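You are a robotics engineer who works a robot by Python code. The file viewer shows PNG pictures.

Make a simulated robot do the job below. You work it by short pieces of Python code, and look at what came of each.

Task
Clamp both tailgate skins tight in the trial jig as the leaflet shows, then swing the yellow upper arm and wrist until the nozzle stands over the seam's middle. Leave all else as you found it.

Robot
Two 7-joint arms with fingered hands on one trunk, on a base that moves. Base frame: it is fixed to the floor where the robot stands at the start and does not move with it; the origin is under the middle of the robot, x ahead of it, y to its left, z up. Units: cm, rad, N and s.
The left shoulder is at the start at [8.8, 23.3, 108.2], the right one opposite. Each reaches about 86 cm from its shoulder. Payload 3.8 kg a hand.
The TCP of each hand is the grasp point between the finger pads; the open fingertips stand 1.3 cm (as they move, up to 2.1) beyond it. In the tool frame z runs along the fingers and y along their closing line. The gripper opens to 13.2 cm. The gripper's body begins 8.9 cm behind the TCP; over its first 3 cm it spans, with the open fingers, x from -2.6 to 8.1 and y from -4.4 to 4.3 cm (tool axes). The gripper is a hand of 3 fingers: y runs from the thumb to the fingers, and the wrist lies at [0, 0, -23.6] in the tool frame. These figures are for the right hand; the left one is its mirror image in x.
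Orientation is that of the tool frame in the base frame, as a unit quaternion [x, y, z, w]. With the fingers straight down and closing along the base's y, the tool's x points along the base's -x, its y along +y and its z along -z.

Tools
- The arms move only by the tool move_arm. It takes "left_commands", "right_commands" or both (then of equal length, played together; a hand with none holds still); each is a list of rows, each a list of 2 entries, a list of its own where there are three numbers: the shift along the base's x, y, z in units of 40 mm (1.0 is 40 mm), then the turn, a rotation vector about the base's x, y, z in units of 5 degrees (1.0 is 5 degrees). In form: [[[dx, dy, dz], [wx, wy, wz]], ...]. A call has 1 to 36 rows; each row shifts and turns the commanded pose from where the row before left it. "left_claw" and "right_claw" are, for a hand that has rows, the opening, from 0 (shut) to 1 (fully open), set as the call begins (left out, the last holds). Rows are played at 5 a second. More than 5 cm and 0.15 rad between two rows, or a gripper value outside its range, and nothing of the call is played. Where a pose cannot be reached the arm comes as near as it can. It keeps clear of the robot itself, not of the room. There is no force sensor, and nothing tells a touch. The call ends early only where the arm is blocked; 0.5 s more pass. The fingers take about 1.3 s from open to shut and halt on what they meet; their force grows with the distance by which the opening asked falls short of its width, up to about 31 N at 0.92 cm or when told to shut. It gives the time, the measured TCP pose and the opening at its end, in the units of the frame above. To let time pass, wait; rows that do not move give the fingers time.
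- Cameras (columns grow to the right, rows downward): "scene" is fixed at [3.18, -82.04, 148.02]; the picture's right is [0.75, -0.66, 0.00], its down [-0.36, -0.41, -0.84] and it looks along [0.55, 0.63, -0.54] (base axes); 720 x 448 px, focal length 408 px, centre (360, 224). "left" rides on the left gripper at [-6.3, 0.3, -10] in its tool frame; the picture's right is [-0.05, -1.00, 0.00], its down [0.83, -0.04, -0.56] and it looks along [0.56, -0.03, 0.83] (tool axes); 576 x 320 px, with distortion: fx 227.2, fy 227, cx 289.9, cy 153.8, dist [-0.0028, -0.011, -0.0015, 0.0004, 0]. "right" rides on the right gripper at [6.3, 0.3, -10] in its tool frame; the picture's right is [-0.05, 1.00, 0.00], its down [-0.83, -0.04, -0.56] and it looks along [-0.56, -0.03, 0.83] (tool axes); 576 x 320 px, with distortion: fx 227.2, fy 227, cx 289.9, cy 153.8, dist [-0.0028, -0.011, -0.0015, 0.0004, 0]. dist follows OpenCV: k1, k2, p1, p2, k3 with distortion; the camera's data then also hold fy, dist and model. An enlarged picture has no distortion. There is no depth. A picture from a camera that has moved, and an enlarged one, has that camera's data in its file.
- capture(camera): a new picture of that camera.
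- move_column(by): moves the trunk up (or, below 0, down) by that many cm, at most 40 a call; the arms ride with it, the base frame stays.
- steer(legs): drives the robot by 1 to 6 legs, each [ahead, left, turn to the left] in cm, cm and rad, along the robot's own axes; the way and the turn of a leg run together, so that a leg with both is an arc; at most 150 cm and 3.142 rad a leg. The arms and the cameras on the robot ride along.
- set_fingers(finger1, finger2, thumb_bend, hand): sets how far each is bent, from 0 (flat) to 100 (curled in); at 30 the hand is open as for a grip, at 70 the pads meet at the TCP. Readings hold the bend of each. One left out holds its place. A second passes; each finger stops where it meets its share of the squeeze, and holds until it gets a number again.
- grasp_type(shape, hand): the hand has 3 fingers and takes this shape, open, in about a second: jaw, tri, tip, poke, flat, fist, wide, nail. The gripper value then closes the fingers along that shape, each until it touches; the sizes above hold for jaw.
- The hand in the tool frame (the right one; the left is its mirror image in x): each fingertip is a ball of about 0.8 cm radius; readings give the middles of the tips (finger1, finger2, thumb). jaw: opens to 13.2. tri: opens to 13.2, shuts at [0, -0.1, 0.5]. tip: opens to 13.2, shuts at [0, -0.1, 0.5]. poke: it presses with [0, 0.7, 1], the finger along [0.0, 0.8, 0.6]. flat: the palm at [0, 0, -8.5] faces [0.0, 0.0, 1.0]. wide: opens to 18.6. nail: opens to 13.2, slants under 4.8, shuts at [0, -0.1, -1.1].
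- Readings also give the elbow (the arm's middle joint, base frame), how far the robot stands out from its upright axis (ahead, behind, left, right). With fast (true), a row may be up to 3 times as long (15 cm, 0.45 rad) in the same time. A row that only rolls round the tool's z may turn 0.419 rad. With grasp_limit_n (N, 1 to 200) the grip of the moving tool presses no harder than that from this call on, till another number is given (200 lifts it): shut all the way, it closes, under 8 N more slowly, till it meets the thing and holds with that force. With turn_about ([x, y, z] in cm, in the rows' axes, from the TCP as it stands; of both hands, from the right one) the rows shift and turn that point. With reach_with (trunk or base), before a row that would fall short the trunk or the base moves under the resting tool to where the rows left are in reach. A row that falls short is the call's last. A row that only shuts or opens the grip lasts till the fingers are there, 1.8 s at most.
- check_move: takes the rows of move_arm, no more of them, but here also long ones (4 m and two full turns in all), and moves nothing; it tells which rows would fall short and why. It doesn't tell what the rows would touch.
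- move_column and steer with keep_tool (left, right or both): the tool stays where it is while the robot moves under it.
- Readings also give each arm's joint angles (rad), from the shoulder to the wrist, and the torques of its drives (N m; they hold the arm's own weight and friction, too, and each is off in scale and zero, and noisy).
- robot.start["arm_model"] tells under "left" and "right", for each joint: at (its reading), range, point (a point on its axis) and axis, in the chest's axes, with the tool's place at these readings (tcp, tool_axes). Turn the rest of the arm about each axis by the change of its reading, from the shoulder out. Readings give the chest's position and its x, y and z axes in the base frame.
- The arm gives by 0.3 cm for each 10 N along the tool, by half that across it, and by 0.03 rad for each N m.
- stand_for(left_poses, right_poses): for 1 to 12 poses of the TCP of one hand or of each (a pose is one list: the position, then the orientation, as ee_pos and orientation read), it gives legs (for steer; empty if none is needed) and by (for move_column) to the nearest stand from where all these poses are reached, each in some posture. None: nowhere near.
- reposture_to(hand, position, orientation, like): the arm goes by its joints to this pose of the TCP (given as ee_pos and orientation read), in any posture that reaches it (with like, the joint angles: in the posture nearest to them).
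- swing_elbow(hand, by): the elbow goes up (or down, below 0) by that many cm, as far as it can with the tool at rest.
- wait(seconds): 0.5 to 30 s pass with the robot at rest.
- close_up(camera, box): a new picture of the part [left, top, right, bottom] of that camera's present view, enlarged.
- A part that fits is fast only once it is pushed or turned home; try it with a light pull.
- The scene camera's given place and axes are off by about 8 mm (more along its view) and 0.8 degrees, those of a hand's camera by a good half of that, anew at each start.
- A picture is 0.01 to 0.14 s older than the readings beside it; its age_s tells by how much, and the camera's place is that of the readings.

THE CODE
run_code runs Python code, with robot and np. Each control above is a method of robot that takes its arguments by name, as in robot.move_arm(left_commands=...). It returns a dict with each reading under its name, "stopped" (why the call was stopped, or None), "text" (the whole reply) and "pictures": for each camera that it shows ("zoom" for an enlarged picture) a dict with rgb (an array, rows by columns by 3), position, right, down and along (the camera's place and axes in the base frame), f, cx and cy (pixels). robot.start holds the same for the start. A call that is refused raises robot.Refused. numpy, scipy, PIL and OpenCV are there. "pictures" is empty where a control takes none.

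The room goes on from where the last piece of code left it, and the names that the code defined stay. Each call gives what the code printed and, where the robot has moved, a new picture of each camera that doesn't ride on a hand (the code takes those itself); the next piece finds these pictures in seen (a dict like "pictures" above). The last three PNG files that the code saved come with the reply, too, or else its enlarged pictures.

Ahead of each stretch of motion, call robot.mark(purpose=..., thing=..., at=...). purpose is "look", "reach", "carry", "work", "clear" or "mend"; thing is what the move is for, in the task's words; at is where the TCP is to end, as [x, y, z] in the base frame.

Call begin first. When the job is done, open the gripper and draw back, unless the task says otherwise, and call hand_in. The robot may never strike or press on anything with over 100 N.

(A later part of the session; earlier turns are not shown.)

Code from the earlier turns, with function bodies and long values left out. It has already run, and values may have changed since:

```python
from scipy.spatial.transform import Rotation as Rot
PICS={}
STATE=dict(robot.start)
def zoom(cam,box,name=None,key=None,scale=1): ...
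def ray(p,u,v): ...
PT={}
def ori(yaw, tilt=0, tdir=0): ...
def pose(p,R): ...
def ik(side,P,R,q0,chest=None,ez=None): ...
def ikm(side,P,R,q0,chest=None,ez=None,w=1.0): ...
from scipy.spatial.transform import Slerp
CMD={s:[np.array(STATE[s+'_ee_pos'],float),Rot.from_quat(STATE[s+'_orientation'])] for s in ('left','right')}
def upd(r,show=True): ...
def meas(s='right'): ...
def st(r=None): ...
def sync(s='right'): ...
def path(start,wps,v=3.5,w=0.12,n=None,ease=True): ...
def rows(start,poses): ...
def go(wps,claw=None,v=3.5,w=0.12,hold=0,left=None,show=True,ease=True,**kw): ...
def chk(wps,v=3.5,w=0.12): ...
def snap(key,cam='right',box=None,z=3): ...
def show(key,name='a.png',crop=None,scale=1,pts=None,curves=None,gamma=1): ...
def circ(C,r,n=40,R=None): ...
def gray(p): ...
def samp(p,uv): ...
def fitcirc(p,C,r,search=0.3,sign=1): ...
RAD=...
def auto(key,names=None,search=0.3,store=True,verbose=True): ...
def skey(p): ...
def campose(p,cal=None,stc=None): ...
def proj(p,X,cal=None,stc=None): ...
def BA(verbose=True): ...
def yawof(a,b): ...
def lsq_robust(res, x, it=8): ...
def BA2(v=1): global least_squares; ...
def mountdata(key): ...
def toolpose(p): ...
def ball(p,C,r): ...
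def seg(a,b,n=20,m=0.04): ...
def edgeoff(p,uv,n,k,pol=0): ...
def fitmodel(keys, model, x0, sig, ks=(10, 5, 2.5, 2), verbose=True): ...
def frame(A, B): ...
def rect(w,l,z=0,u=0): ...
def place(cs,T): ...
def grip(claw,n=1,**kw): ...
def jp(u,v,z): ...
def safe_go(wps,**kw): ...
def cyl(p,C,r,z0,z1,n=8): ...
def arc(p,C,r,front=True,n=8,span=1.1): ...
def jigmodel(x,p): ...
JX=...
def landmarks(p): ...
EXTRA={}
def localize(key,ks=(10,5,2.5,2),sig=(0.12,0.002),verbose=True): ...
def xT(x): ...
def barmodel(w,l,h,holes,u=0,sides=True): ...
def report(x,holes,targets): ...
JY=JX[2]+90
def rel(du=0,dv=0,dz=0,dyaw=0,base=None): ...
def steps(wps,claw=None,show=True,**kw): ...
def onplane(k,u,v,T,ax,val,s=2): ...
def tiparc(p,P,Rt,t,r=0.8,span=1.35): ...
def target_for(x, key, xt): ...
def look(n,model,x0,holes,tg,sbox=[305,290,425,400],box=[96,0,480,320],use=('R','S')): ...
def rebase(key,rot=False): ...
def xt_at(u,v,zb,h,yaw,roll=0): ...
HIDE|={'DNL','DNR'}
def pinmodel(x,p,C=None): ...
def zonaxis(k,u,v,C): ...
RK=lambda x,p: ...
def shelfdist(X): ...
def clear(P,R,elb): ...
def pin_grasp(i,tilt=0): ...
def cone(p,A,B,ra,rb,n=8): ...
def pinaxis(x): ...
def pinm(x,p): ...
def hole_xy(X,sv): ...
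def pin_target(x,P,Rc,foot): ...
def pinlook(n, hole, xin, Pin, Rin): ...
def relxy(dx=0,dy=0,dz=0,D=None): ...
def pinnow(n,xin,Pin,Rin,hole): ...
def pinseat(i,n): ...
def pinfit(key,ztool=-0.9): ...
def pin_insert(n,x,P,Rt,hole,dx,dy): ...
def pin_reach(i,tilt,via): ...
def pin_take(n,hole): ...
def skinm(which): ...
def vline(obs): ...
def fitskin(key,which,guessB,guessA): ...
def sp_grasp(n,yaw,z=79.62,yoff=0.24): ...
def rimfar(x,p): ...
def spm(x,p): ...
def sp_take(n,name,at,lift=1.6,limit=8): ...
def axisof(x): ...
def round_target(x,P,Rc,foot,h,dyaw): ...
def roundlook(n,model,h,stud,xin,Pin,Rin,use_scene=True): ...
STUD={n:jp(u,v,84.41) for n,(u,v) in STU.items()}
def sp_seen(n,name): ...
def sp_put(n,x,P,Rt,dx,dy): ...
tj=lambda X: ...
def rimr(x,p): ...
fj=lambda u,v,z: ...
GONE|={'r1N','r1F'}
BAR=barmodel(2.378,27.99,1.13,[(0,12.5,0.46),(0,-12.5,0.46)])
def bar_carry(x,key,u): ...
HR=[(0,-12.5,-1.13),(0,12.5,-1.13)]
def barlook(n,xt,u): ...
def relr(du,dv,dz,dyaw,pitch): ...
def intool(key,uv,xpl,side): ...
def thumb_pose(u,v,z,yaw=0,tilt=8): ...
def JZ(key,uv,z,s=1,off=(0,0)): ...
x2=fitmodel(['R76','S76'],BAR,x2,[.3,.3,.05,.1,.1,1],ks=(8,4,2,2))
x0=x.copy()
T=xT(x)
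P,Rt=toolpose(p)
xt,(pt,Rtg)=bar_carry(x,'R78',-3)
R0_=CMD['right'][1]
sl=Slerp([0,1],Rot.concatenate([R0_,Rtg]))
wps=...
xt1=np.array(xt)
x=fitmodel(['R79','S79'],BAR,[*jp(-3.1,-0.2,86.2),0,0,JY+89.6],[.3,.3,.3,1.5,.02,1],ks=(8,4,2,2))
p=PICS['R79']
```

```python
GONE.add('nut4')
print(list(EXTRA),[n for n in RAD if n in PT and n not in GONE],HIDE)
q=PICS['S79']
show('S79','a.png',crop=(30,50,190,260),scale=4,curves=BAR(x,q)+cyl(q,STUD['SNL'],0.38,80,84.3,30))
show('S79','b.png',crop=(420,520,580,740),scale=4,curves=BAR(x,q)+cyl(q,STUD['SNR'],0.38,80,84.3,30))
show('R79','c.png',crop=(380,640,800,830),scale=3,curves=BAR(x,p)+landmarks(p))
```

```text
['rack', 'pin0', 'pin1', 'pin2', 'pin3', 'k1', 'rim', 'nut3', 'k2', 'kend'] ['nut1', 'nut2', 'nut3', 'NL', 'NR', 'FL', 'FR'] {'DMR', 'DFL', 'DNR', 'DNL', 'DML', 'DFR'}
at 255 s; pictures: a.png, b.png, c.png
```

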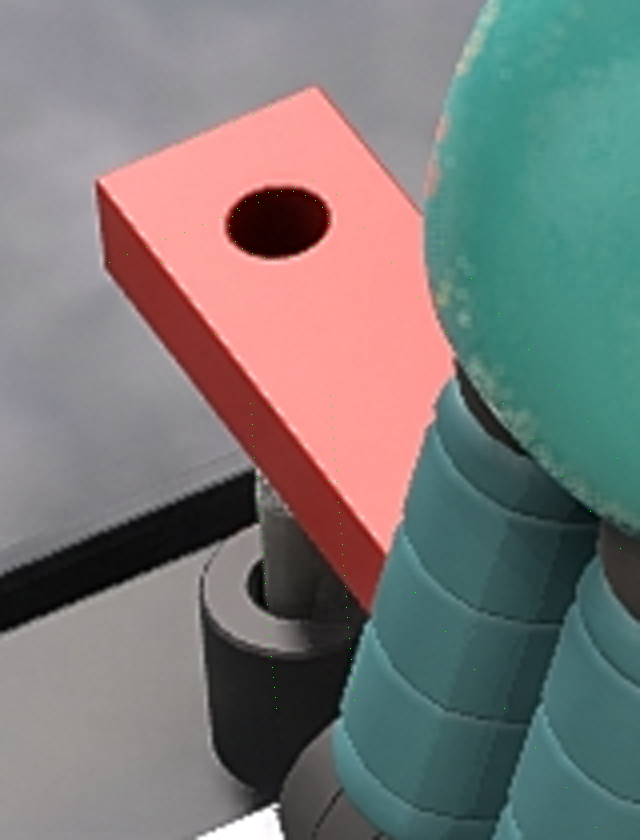

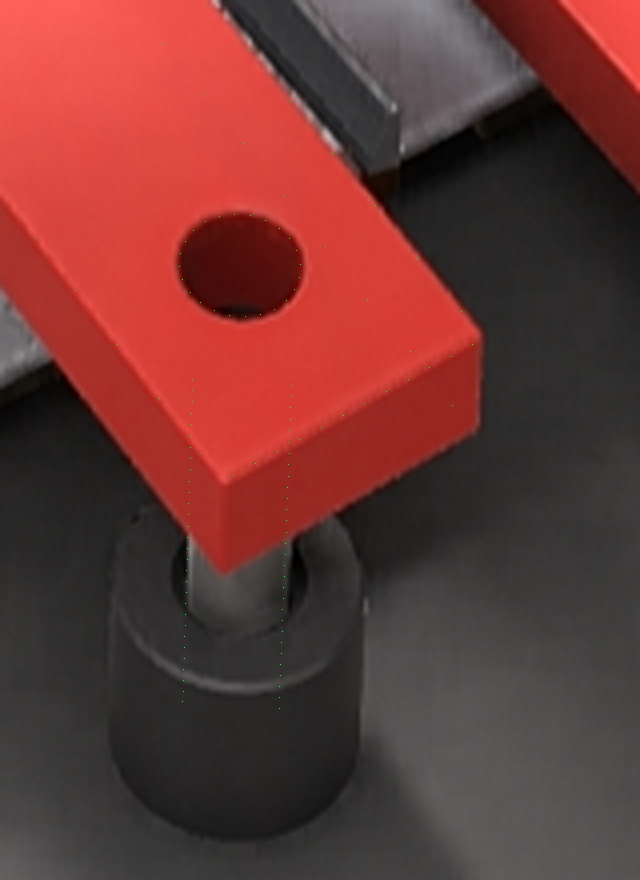

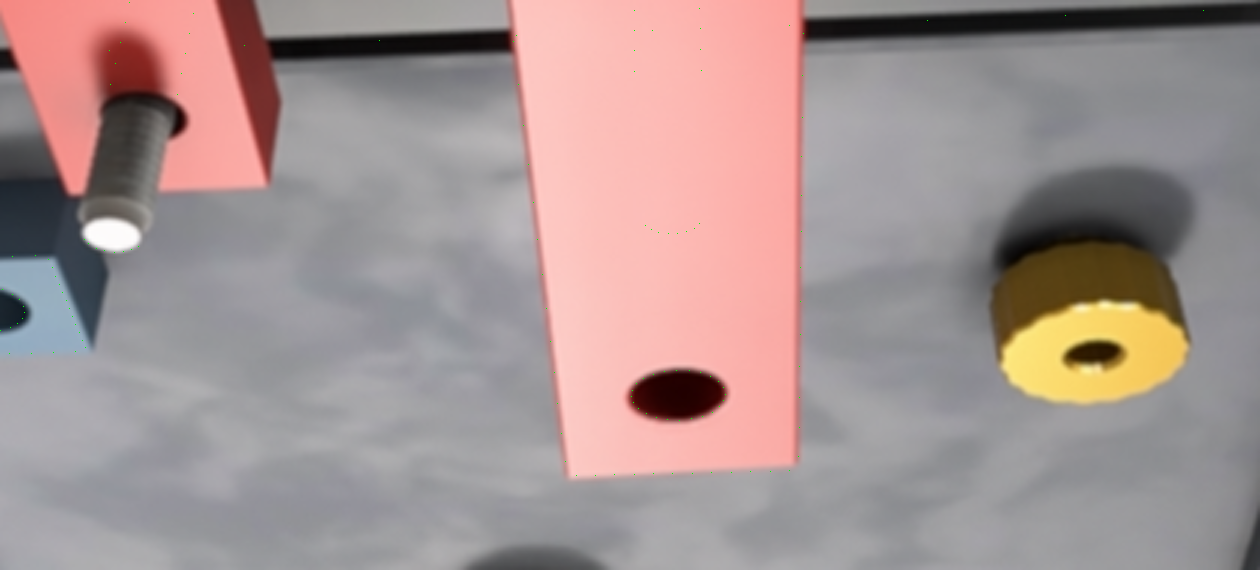

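```python
def barlook2(n,x0,u):
    p=snap(f'R{n}',box=[96,0,480,320]); localize(f'R{n}'); snap(f'S{n}','scene',[305,265,425,395],z=6)
    x=fitmodel([f'R{n}',f'S{n}'],BAR,x0,[.3,.3,.3,1.5,.02,1],ks=(8,4,2,2)); report(x,HR,[(u,12.5),(u,-12.5)]); P,Rt=toolpose(p); T=xT(x)
    print('tool err',P-CMD['right'][0],np.degrees((Rot.from_matrix(Rt)*CMD['right'][1].inv()).as_rotvec()),'tips',[T[1].T@(P+Rt@np.array(t)-T[0]) for t in STATE['right_fingertips']])
    show(f'R{n}','a.png',scale=0.6,curves=BAR(x,p)+jigmodel(JX,p)); show(f'S{n}','b.png',scale=1.2,curves=BAR(x,PICS[f'S{n}']))
    return x
steps([relr(0.03,0.05,0,0.12,-0.8),relr(0.05,0.09,-0.22,0.2,-1.55)])
x=barlook2(80,[*jp(-3,0,85.8),0,0,JY+90],-3)
```

```text
t 255.9 stop None pos [ 39.64 -35.67  86.28] err [-0.08 -0.26 -0.1 ] [ 0.14  0.26 -0.13] open 2.0 
  q [1.007, 2.112, -0.817, 1.895, -1.147, 1.194, 0.323] elb [11.51, -39.24, 119.57] chest [4.66, 13.9, 106.69] 
  tips [[1.14, 1.65, 0.5], [-1.16, 1.65, 0.52], [-0.01, -1.66, 0.27]] bend [65.0, 65.0, 64.0] tau [6.04, 13.21, 6.6, -2.66, 0.0, -0.06, 0.02]
fit n 458 inl 0.52 x [0.108, -0.069, -0.102, 0.001, 0.0, -0.001] sd [0.007, 0.006, 0.007, 0.0, 0.0, 0.0]
fit n 269 inl 0.8 x [39.676, -35.525, 85.799, -0.592, -0.002, 171.734] sd [0.004, 0.01, 0.01, 0.029, 0.02, 0.021]
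  hole (0, -12.5, -1.13) off(u,v) [-0.02 -0.05] z 84.54
  hole (0, 12.5, -1.13) off(u,v) [ 0.1  -0.05] z 84.8
tool err [-0.04 -0.14 -0.23] [ 0.17  0.22 -0.12] tips [array([ 1.64,  1.16, -0.18]), array([ 1.66, -1.14, -0.11]), array([-1.66, -0.  ,  0.07])]
at 256 s; pictures: scene, a.png, b.png
```

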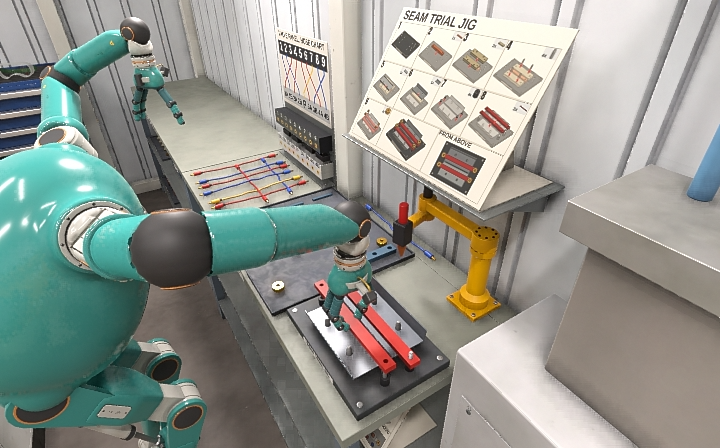

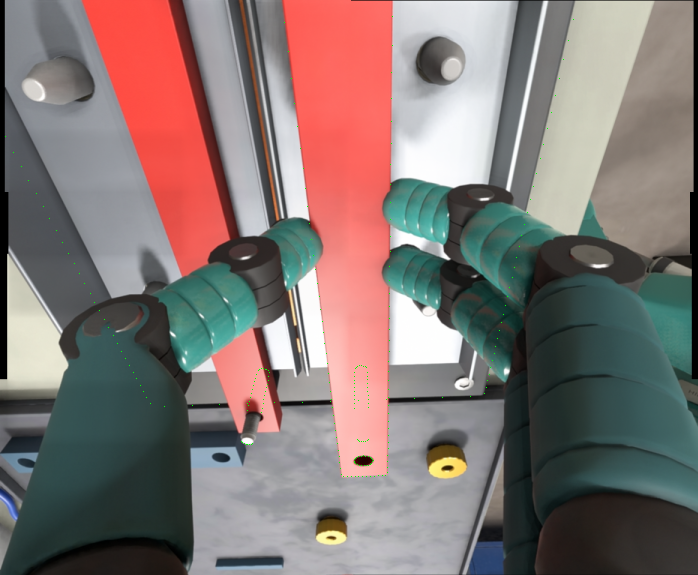

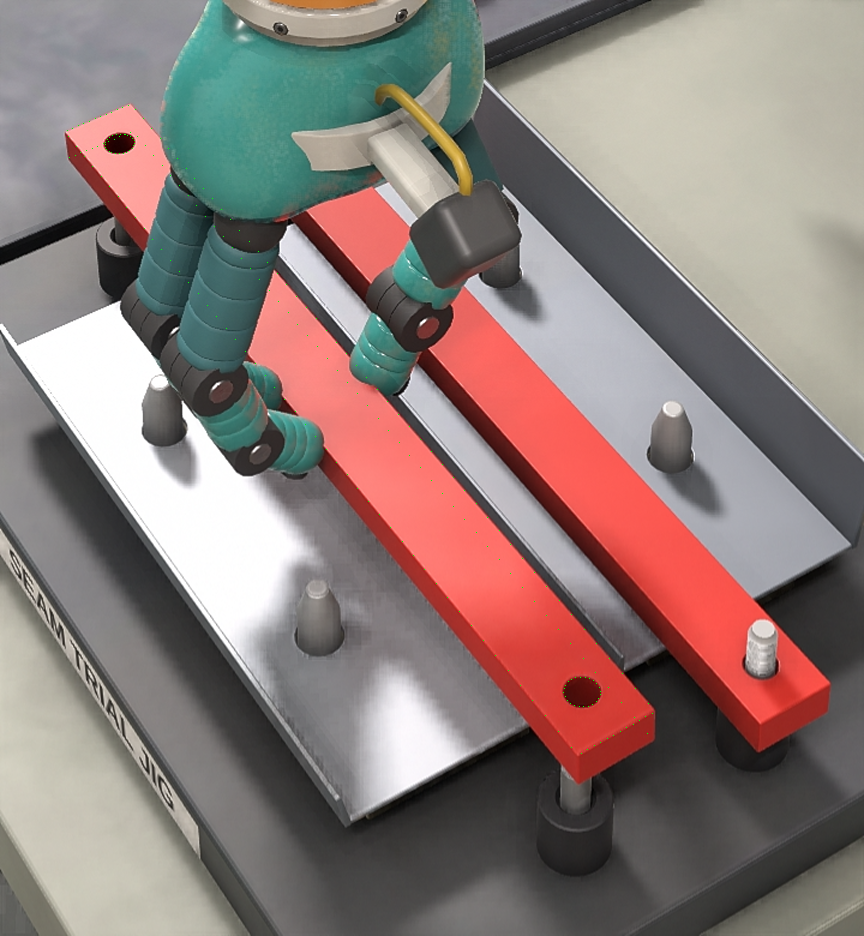

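```python
steps([relr(-0.03,0.04,-0.05,-0.2,0.2),relr(-0.03,0.04,-0.3,-0.2,0.3),relr(-0.03,0.04,-0.6,-0.2,0.3),relr(-0.03,0.04,-0.8,-0.2,0.3)])
x=barlook2(81,[*jp(-3,0,85.05),0,0,JY+90],-3)
```

```text
t 257.0 stop None pos [ 39.57 -35.68  85.49] err [-0.12 -0.31 -0.09] [-0.09  0.06 -0.25] open 2.0 
  q [0.998, 2.105, -0.829, 1.897, -1.152, 1.168, 0.326] elb [11.55, -39.15, 119.37] chest [4.66, 13.9, 106.69] 
  tips [[1.14, 1.65, 0.5], [-1.16, 1.65, 0.52], [-0.01, -1.66, 0.27]] bend [65.0, 65.0, 64.0] tau [5.88, 12.27, 6.92, -3.01, 0.01, 0.02, 0.05]
fit n 435 inl 0.5 x [0.008, 0.064, -0.08, 0.004, 0.001, 0.001] sd [0.007, 0.006, 0.007, 0.0, 0.0, 0.0]
fit n 265 inl 0.79 x [39.69, -35.479, 85.023, 0.235, -0.002, 171.413] sd [0.004, 0.01, 0.01, 0.03, 0.02, 0.022]
  hole (0, -12.5, -1.13) off(u,v) [0.05 0.02] z 83.94
  hole (0, 12.5, -1.13) off(u,v) [0.03 0.02] z 83.84
tool err [-0.   -0.13 -0.21] [ 0.12  0.08 -0.2 ] tips [array([ 1.64,  1.16, -0.18]), array([ 1.66, -1.14, -0.13]), array([-1.66, -0.01,  0.08])]
at 257 s; pictures: scene, a.png, b.png
```

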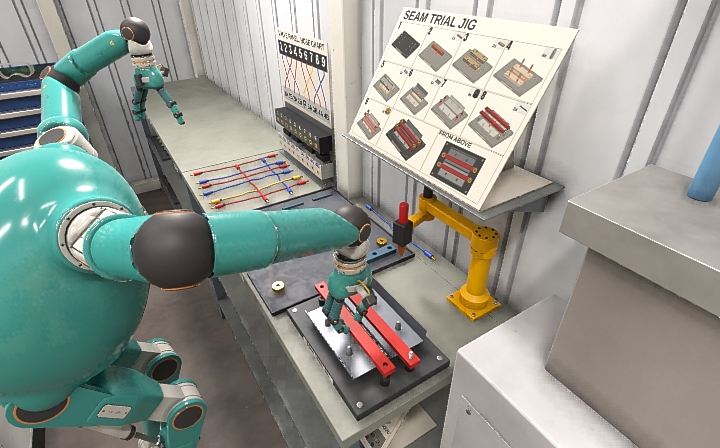

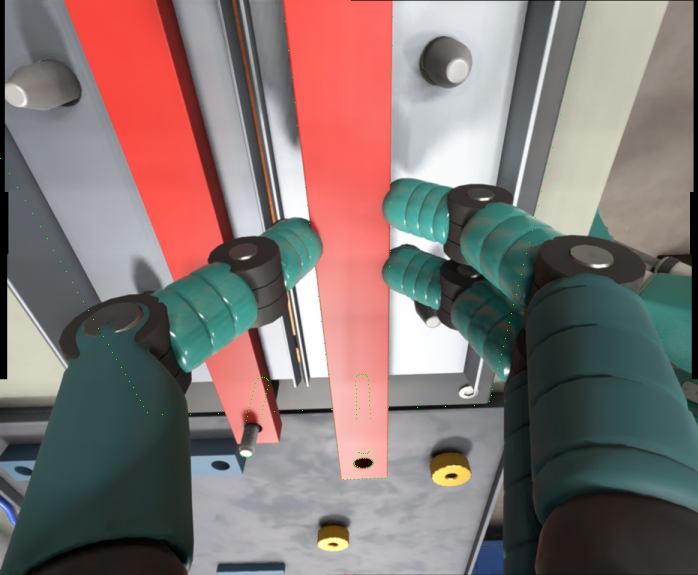

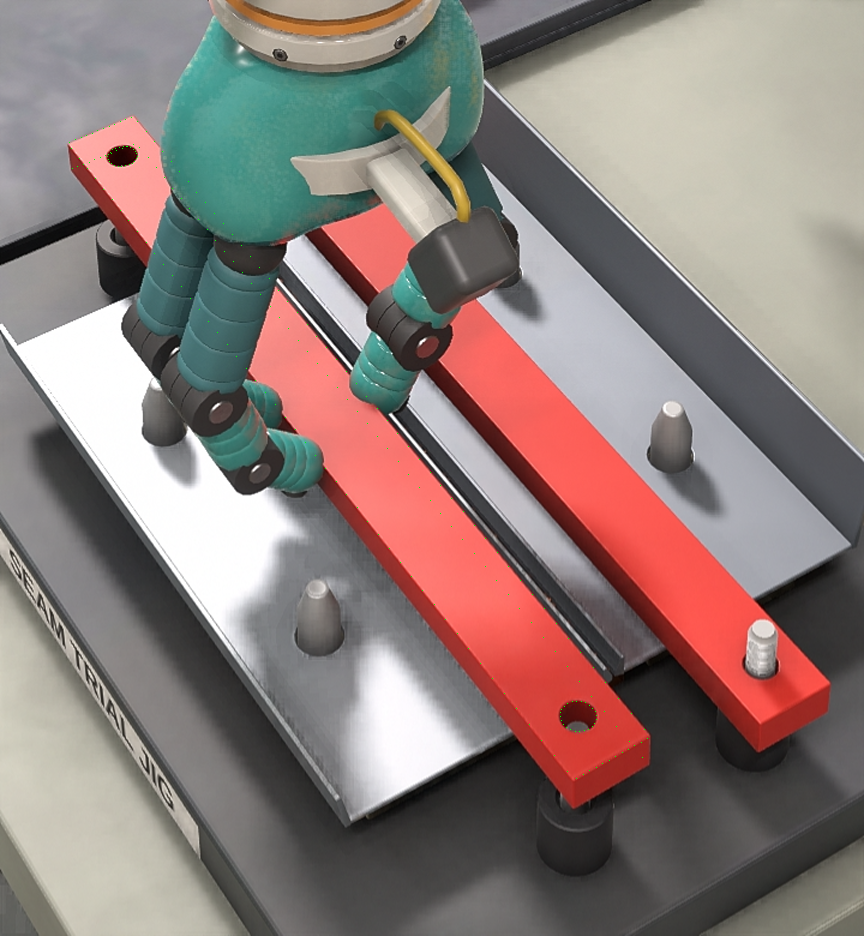

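```python
r=steps([relxy(0,0,-a) for a in (0.3,0.8,1.3,1.7,1.95)])
e=meas()[0][2]-CMD['right'][0][2]
if e<0.2:
    robot.mark(purpose='clear',thing='second red bar',at=[39.7,-35.5,88])
    grip(3.0/13.2,n=2)
x=barlook2(82,[*jp(-3,0,83.03),0,0,JY+90],-3)
```

```text
t 258.5 stop None pos [ 39.58 -35.6   83.43] err [-0.11 -0.23 -0.2 ] [-0.09  0.06 -0.25] open 2.0 
  q [0.974, 2.075, -0.843, 1.901, -1.185, 1.129, 0.342] elb [12.2, -39.26, 118.88] chest [4.65, 13.91, 106.69] 
  tips [[1.14, 1.65, 0.5], [-1.16, 1.65, 0.52], [-0.01, -1.66, 0.27]] bend [65.0, 65.0, 64.0] tau [6.56, 13.03, 6.91, -2.87, -0.01, -0.12, 0.0]
t 259.7 stop None pos [ 39.56 -35.6   83.47] err [-0.13 -0.23 -0.16] [-0.09  0.06 -0.25] open 2.9 
  q [0.974, 2.077, -0.845, 1.901, -1.185, 1.127, 0.34] elb [12.2, -39.26, 118.88] chest [4.61, 13.94, 106.69] 
  tips [[1.16, 2.19, 0.51], [-1.24, 2.25, 0.45], [0.03, -2.12, 0.34]] bend [62.0, 62.0, 61.0] tau [4.86, 11.4, 5.09, -1.85, -0.03, -0.28, -0.01]
fit n 351 inl 0.59 x [0.026, 0.014, -0.129, 0.002, 0.003, -0.0] sd [0.006, 0.005, 0.009, 0.0, 0.0, 0.0]
fit n 270 inl 0.81 x [39.764, -35.469, 82.964, 0.021, 0.001, 171.473] sd [0.004, 0.01, 0.01, 0.03, 0.02, 0.022]
  hole (0, -12.5, -1.13) off(u,v) [0.11 0.03] z 81.84
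  hole (0, 12.5, -1.13) off(u,v) [0.12 0.03] z 81.83
tool err [ 0.03 -0.12 -0.18] [ 0.1   0.07 -0.21] tips [array([ 2.23,  1.18, -0.06]), array([ 2.3 , -1.22,  0.08]), array([-2.08,  0.03,  0.15])]
at 260 s; pictures: scene, a.png, b.png
```

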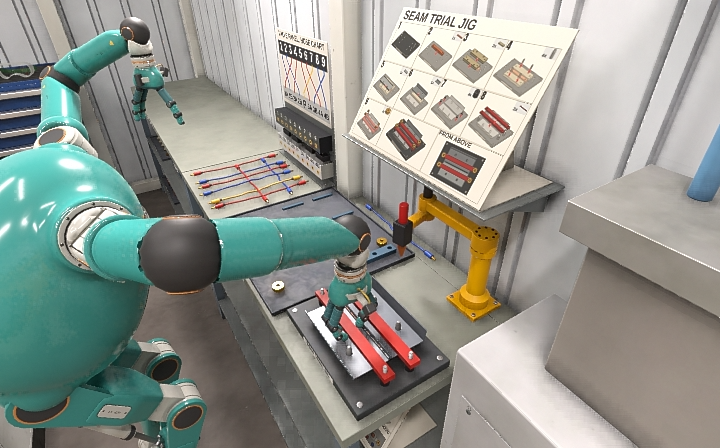

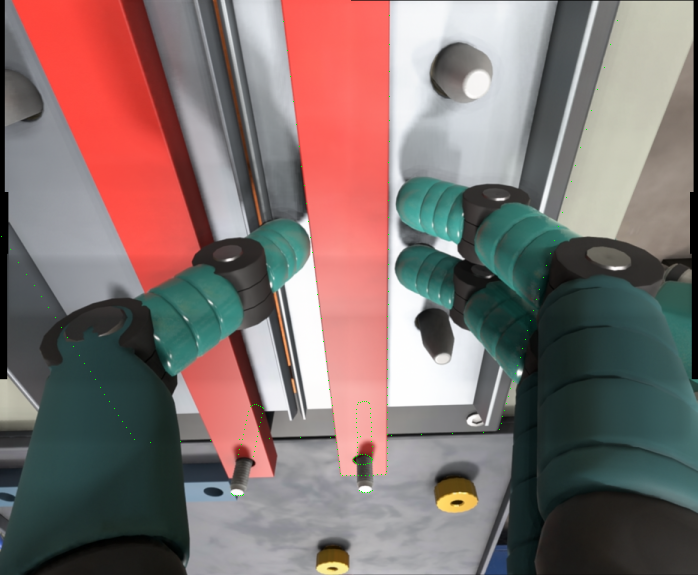

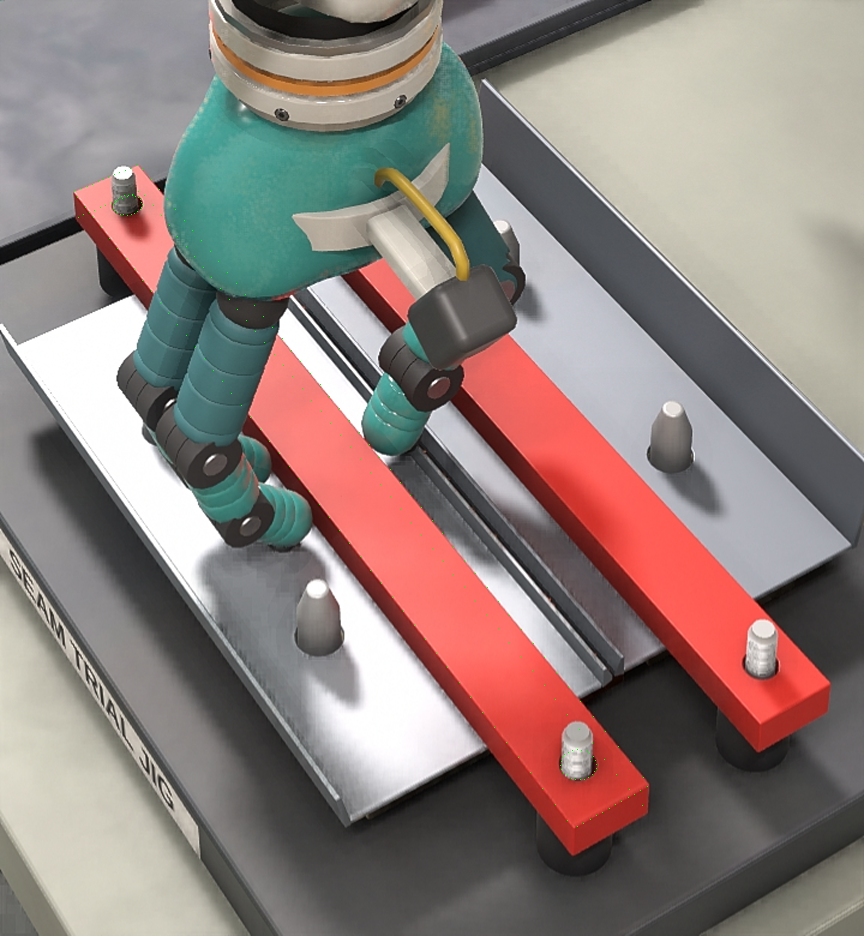

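```python
snap('LF','scene',[345,85,505,205],z=6); show('LF','a.png',scale=1.4)
zoom('scene',[350,100,425,160],'b.png'); zoom('scene',[258,275,298,300],'c.png')
```

```text
at 260 s; pictures: a.png, b.png, c.png
```

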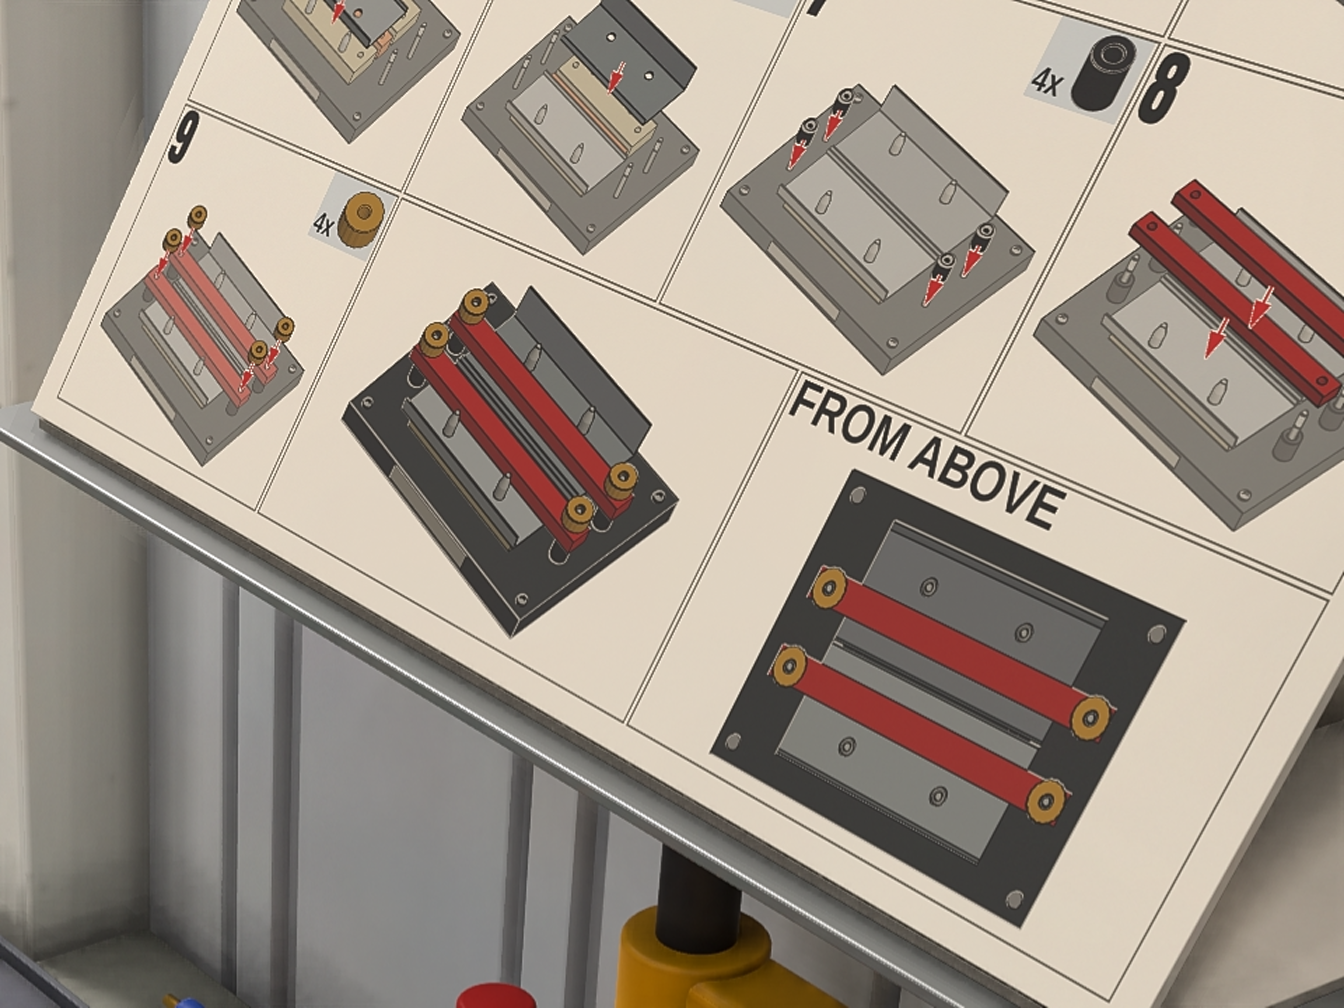

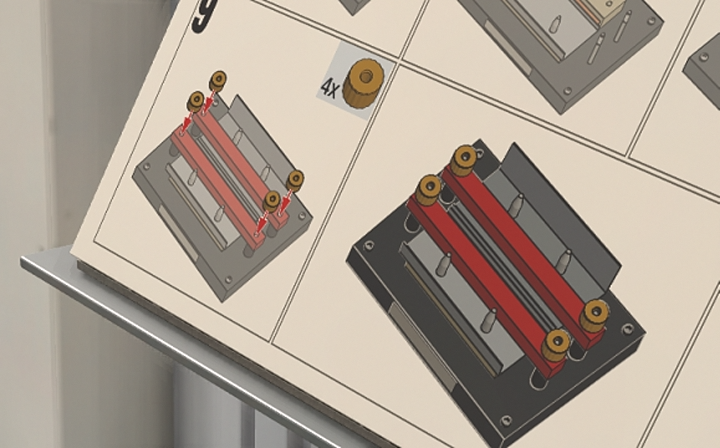

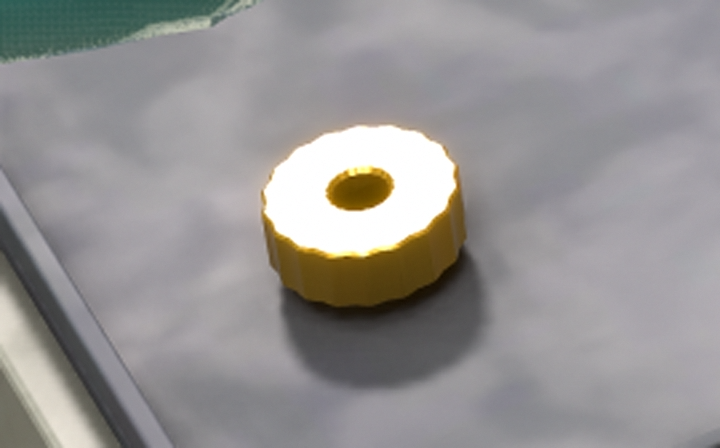

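```python
p=PICS['R82']; q=PICS['S82']; P,Rt=toolpose(p)
def tri2(a,ua,b,ub):
    o1,d1=ray(PICS[a],*ua); o2,d2=ray(PICS[b],*ub); A=np.stack([d1,-d2],1); t=np.linalg.lstsq(A,o2-o1,rcond=None)[0]; X1=o1+t[0]*d1; X2=o2+t[1]*d2; return (X1+X2)/2,np.linalg.norm(X1-X2)
for n,ua,ub in [('fDIP',(497,193),(248,525)),('fPIP',(609,258),(214,462)),('tPIP',(96,324),(440,385))]:
    X,e=tri2('R82',np.array(ua)/0.6,'S82',np.array(ub)/1.2); print(n,Rt.T@(X-P),e)
def NUT(x,p):
    R=Rot.from_rotvec(np.radians([x[3],x[4],0])).as_matrix(); T=np.array(x[:3]); a=R[:,2]; o,_=campose(p); B=T-1.2*a; q=R.T@(o-B); th=np.arctan2(q[1],q[0])+np.linspace(-1.1,1.1,20)
    return [circ(T,0.49,32,R),circ(T,1.48,48,R),B+np.stack([1.48*np.cos(th),1.48*np.sin(th),0*th],1)@R.T]
zoom('scene',[258,275,298,300],None,'N4')
x0=[*jp(-9.7,24.2,79.92),0,0]
x=fitmodel(['R82','N4'],NUT,x0,[.5,.5,.1,.1,.1],ks=(20,12,6,3,2)); print(tj(x[:3]))
show('N4','a.png',curves=NUT(x,PICS['N4'])); 
DIP=[P+Rt@np.array([2.15,3.95,-0.4])+r*(np.cos(t)[:,None]*Rt[:,1]+np.sin(t)[:,None]*Rt[:,2]) for r in (1.0,) for t in [np.linspace(0,6.28,60)]]
show('S82','b.png',crop=(80,330,330,500),scale=4,curves=DIP); show('R82','c.png',crop=(640,260,1160,880),scale=1.5,curves=DIP+NUT(x,p))
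```

```text
fDIP [ 2.    3.77 -0.92] 0.08454363506342402
fPIP [ 2.06  4.79 -4.18] 0.06664399925275018
tPIP [  8.28   2.16 -12.1 ] 1.053257434475174
fit n 167 inl 0.59 x [36.887, -10.581, 79.892, -0.002, 0.008] sd [0.006, 0.014, 0.011, 0.092, 0.095]
[-9.43 24.22 79.89]
at 260 s; pictures: a.png, b.png, c.png
```

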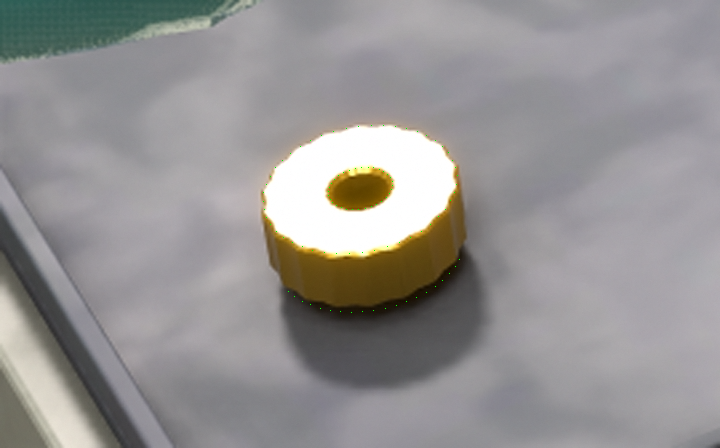

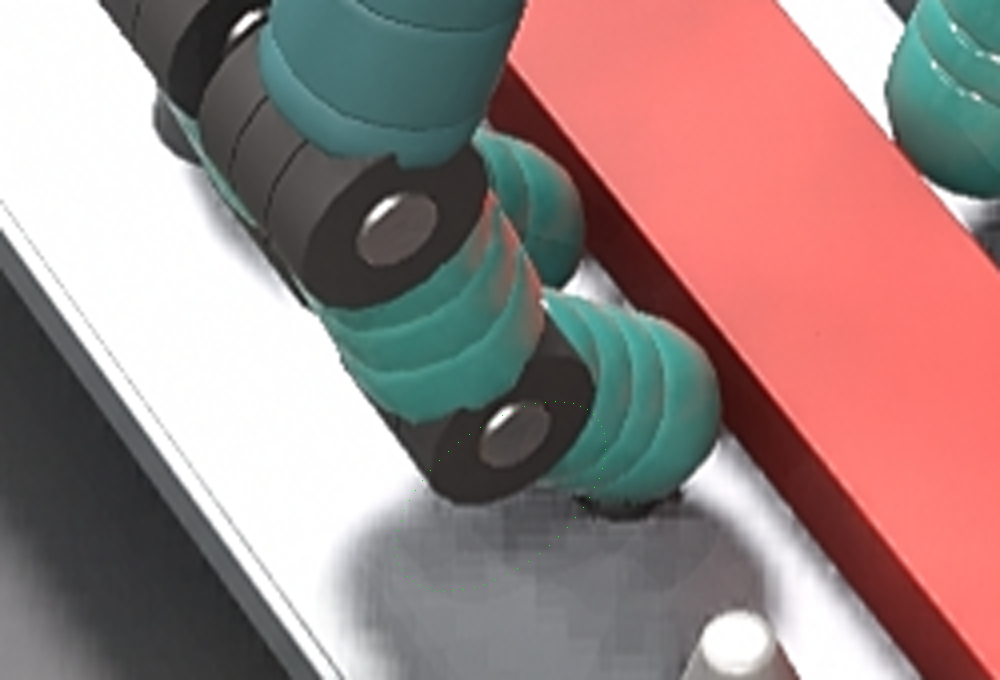

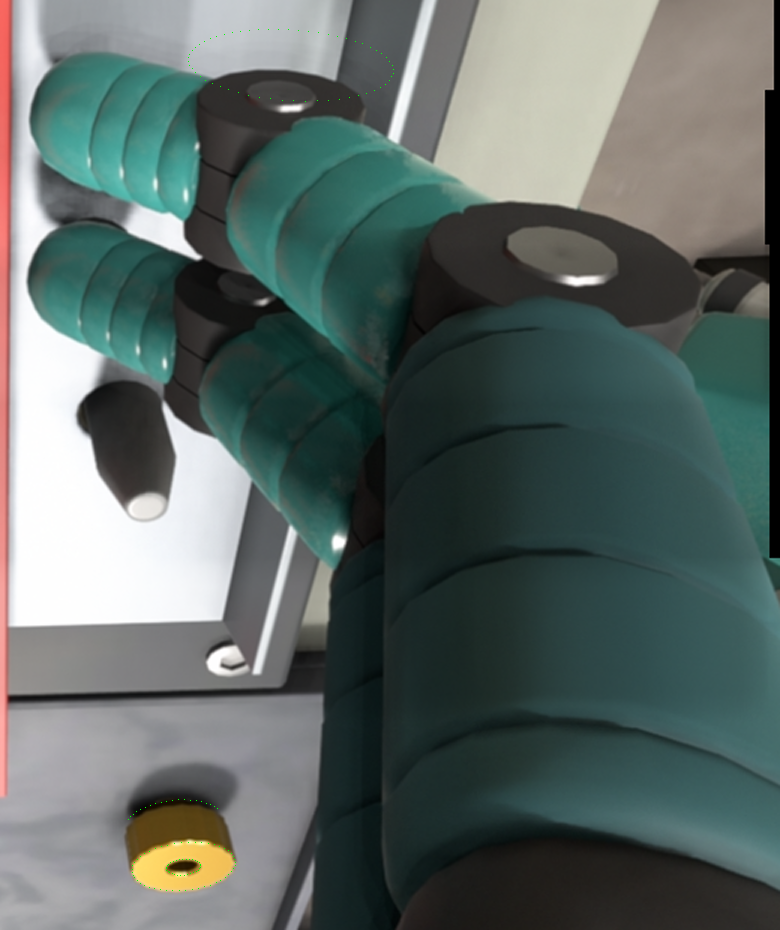

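```python
def NUT(x,p):
    R=Rot.from_rotvec(np.radians([x[3],x[4],0])).as_matrix(); T=np.array(x[:3]); a=R[:,2]; o,_=campose(p); B=T-1.08*a; q=R.T@(o-B); th=np.arctan2(q[1],q[0])+np.linspace(-1.1,1.1,20)
    return [circ(T,0.49,32,R),circ(T,1.48,48,R),B+np.stack([1.48*np.cos(th),1.48*np.sin(th),0*th],1)@R.T]
PT['nut4']=np.array([36.89,-10.58,79.9])
def nut_grasp(n,yaw,z=80.05,yoff=0.19):
    R=ori(yaw); return np.array([PT[n][0],PT[n][1],z])-R.apply([0,yoff,0])*[1,1,0],R
def nut_seen(n,name):
    p=snap(f'R{n}',box=[96,0,480,320]); localize(f'R{n}'); P,Rt=toolpose(p)
    x=fitmodel([f'R{n}'],NUT,[*PT[name],0,0],[.3,.3,.01,.05,.05],ks=(14,8,4,2,2)); u,v=proj(p,x[:3])
    show(f'R{n}','a.png',scale=0.8,curves=NUT(x,p)); print('nut in tool',Rt.T@(x[:3]-P),'tool err',P-CMD['right'][0]); return x,P,Rt
Pg,Rg=nut_grasp('nut4',170)
robot.mark(purpose='reach',thing='first brass nut',at=[float(a) for a in Pg])
p0=CMD['right'][0]
steps([relxy(0,0,a) for a in (0.7,2.0)],show=False)
safe_go([(p0+[0,1,4.3],ori(86)),(np.array([38,-22,88.3]),ori(130)),(Pg+[0.2,-1.2,4.5],ori(167)),(Pg+[0,0,2.0],Rg)],claw=3.9/13.2,v=3.2,w=0.135)
x,P,Rt=nut_seen(83,'nut4')
```

```text
t 263.9 stop None pos [ 36.91 -10.54  81.91] err [-0.01 -0.15 -0.14] [-0.22  0.13 -0.44] open 3.89 
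  q [1.278, 1.445, -0.724, 2.4, -1.59, 1.623, -0.127] elb [25.09, -37.86, 103.99] chest [4.71, 13.97, 106.28] 
  tips [[1.27, 2.79, 0.5], [-1.23, 2.69, 0.47], [-0.01, -2.89, 0.4]] bend [58.0, 58.0, 58.0] tau [8.56, 7.2, 5.03, 0.33, -0.03, -0.03, 0.05]
fit n 26 inl 0.96 x [-0.072, 0.035, -0.147, 0.001, -0.0, -0.0] sd [0.049, 0.053, 0.069, 0.002, 0.002, 0.002]
fit n 98 inl 0.51 x [36.853, -10.617, 79.899, -0.001, -0.003] sd [0.006, 0.005, 0.01, 0.05, 0.05]
nut in tool [-0.01  0.08  1.97] tool err [-0.04 -0.14 -0.18]
at 264 s; pictures: scene, a.png
```

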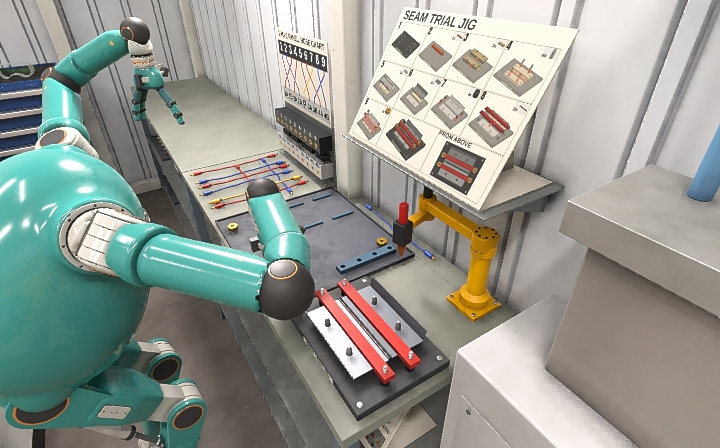

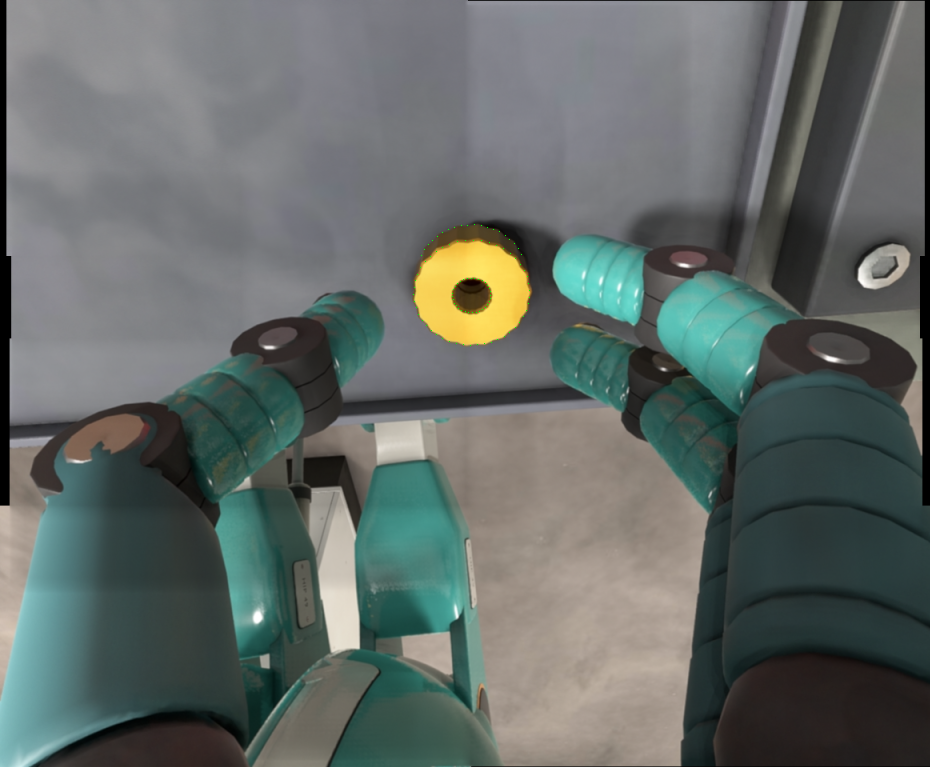

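```python
def nut_take(n,name,at,down,lift=2.0,limit=20):
    steps([relxy(0,0,-down*a) for a in (0.3,0.7,0.92,1.0)],show=False)
    grip(0,n=6,grasp_limit_n=limit); GONE.add(name); EXTRA.pop(name,None)
    robot.mark(purpose='carry',thing='brass nut onto its stud',at=[float(a) for a in at])
    steps([rel(dz=0.25),rel(dz=1.0),rel(dz=lift)],show=False)
    p=snap(f'R{n}',box=[220,100,360,200],z=4); P,Rt=toolpose(p)
    T0=P+Rt@np.array([0,0.19,0.1]); f=fitcirc(p,T0,0.49,0.4,1); o,d=ray(p,*f['uv']); T=o+d*(T0[2]-o[2])/d[2]
    x=fitmodel(f'R{n}',NUT,[*T,0,0],[.1,.1,.08,3,3],ks=(8,4,2,2)); show(f'R{n}','c.png',scale=1.4,curves=NUT(x,p))
    print('top in tool',Rt.T@(x[:3]-P),'axis in tool',Rt.T@axisof(x),'open',STATE['right_opening']); return x,P,Rt
x,P,Rt=nut_take(84,'nut4',[*STUD['SNR'][:2],85],1.92)
print(STUD)
```

```text
t 267.3 stop None pos [ 36.97 -10.55  80.01] err [ 0.05 -0.16 -0.12] [-0.22  0.13 -0.44] open 2.18 
  q [1.239, 1.429, -0.749, 2.396, -1.653, 1.597, -0.129] elb [25.0, -37.92, 103.09] chest [4.71, 13.97, 106.28] 
  tips [[1.19, 1.84, 0.49], [-1.23, 1.95, 0.54], [0.07, -1.9, 0.35]] bend [64.0, 63.0, 63.0] tau [8.27, 7.14, 5.07, 0.26, -0.02, 0.01, 0.01]
fit n 71 inl 0.56 x [36.808, -10.725, 81.84, 0.048, -0.724] sd [0.011, 0.004, 0.022, 0.504, 0.369]
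top in tool [-0.01  0.17  0.09] axis in tool [-0.01  0.01 -1.  ] open 2.12
{'SNL': array([ 41.5 , -23.12,  84.41]), 'SFL': array([ 47.44, -24.01,  84.41]), 'SNR': array([ 37.79, -47.85,  84.41]), 'SFR': array([ 43.72, -48.74,  84.41])}
at 268 s; pictures: scene, c.png
```

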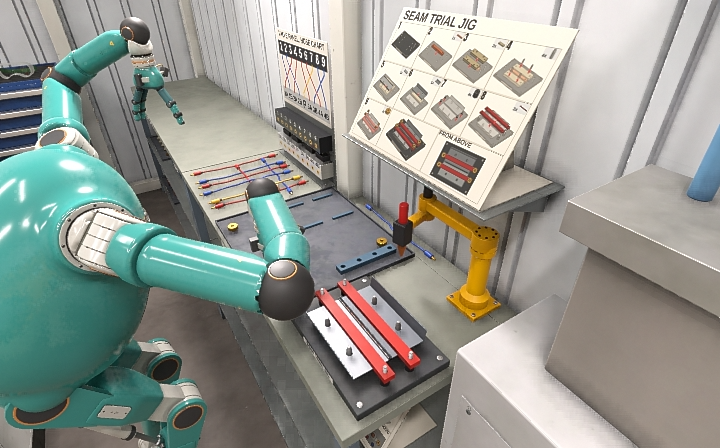

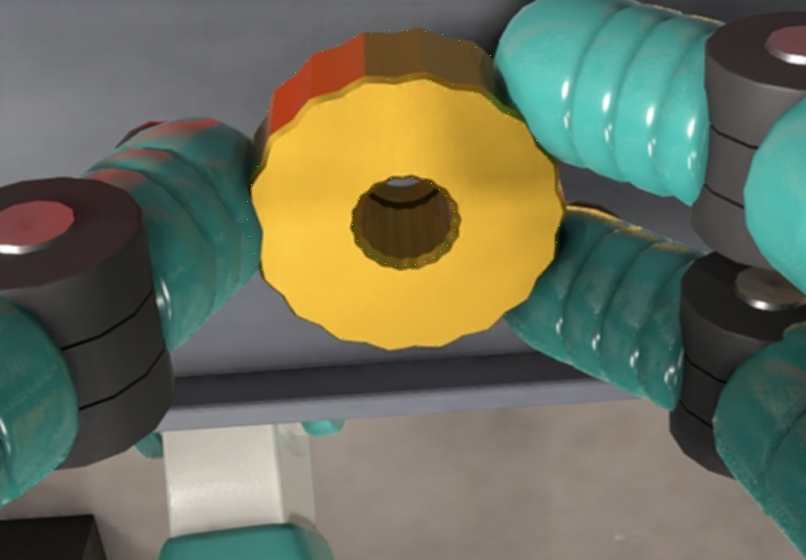

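```python
NH=1.53
def nut_pose(stud,yaw,ztop,tt): 
    R=ori(yaw); return np.array([stud[0],stud[1],ztop])-R.apply(tt),R
def nutlook(n,stud,tt,use_scene=True,hw=30):
    p=snap(f'R{n}',box=[96,0,480,320]); localize(f'R{n}'); P,Rt=toolpose(p)
    T=P+Rt@tt; a=-Rt[:,2]; x0=[*T,np.degrees(-a[1]),np.degrees(a[0])]
    c=proj(PICS['S0'],np.array([stud[0],stud[1],min(T[2]-1,84.6)])); zoom('scene',[c[0]-hw,c[1]-hw*.62,c[0]+hw,c[1]+hw*.62],None,f'S{n}')
    x=fitmodel([f'R{n}']+([f'S{n}'] if use_scene else []),NUT,x0,[.1,.1,.08,1,1],ks=(6,3,2,2))
    f=x[:3]-NH*axisof(x); print('foot',f,'off',f[:2]-stud[:2],'tilt',x[3:5],'tool err',P-CMD['right'][0],'top in tool',Rt.T@(x[:3]-P))
    u,v=proj(p,f); sc=cyl(p,stud,0.38,83,84.3,30)+[circ([stud[0],stud[1],84.41],0.3)]; q=PICS[f'S{n}']
    show(f'R{n}','a.png',crop=(u-220,v-150,u+220,v+200),scale=1.8,curves=NUT(x,p)+sc); show(f'S{n}','b.png',scale=1.2,curves=NUT(x,q)+cyl(q,stud,0.38,83,84.3,30))
    return x,P,Rt
# landmarks: the bars now cover the studs' feet, so use the bars and the stud tips
EXTRA['bar1']=lambda p,x=[45.51,-36.45,83.0,0,0,171.56]:BAR(x,dict(p,cam='x'))[:4]
EXTRA['bar2']=lambda p,x=[39.76,-35.47,82.97,0,0,171.47]:BAR(x,dict(p,cam='x'))[:4]
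HIDE|={'SNL','SFL','SNR','SFR'}
for k in STUD: EXTRA[k]=lambda p,k=k:cyl(p,STUD[k],0.38,83.15,84.25,8)+[arc(p,STUD[k],JX[11],False)]
tt=Rt.T@(x[:3]-P); S=STUD['SNR']; P1,R1=nut_pose(S,230,86.35,tt); P1=P1+[0.03,0.12,0.15]
p0=CMD['right'][0]
safe_go([(p0+[0.2,-2.5,4.3],ori(176)),(np.array([37.5,-24,88.8]),ori(195)),(P1+[0,4,2],ori(225)),(P1,R1)],v=3.2,w=0.135)
x,P,Rt=nutlook(85,S,tt)
```

```text
t 271.9 stop None pos [ 37.63 -47.85  86.4 ] err [-0.07 -0.24 -0.19] [-0.21 -0.1  -0.1 ] open 2.15 
  q [1.077, 2.143, -1.051, 1.585, -1.054, 1.196, -2.656] elb [10.38, -39.07, 119.13] chest [4.71, 13.95, 106.28] 
  tips [[1.19, 1.84, 0.49], [-1.23, 1.95, 0.54], [0.07, -1.9, 0.35]] bend [64.0, 64.0, 64.0] tau [3.93, 12.81, 5.18, -2.76, -0.07, -0.07, 0.03]
fit n 171 inl 0.61 x [-0.047, -0.144, -0.138, -0.001, -0.002, -0.008] sd [0.014, 0.022, 0.008, 0.001, 0.001, 0.0]
fit n 175 inl 0.45 x [37.795, -47.909, 86.275, 0.719, 0.206] sd [0.003, 0.003, 0.005, 0.311, 0.297]
foot [ 37.79 -47.89  84.75] off [-0.   -0.04] tilt [0.72 0.21] tool err [-0.07 -0.18 -0.27] top in tool [0.01 0.2  0.05]
at 272 s; pictures: scene, a.png, b.png
```

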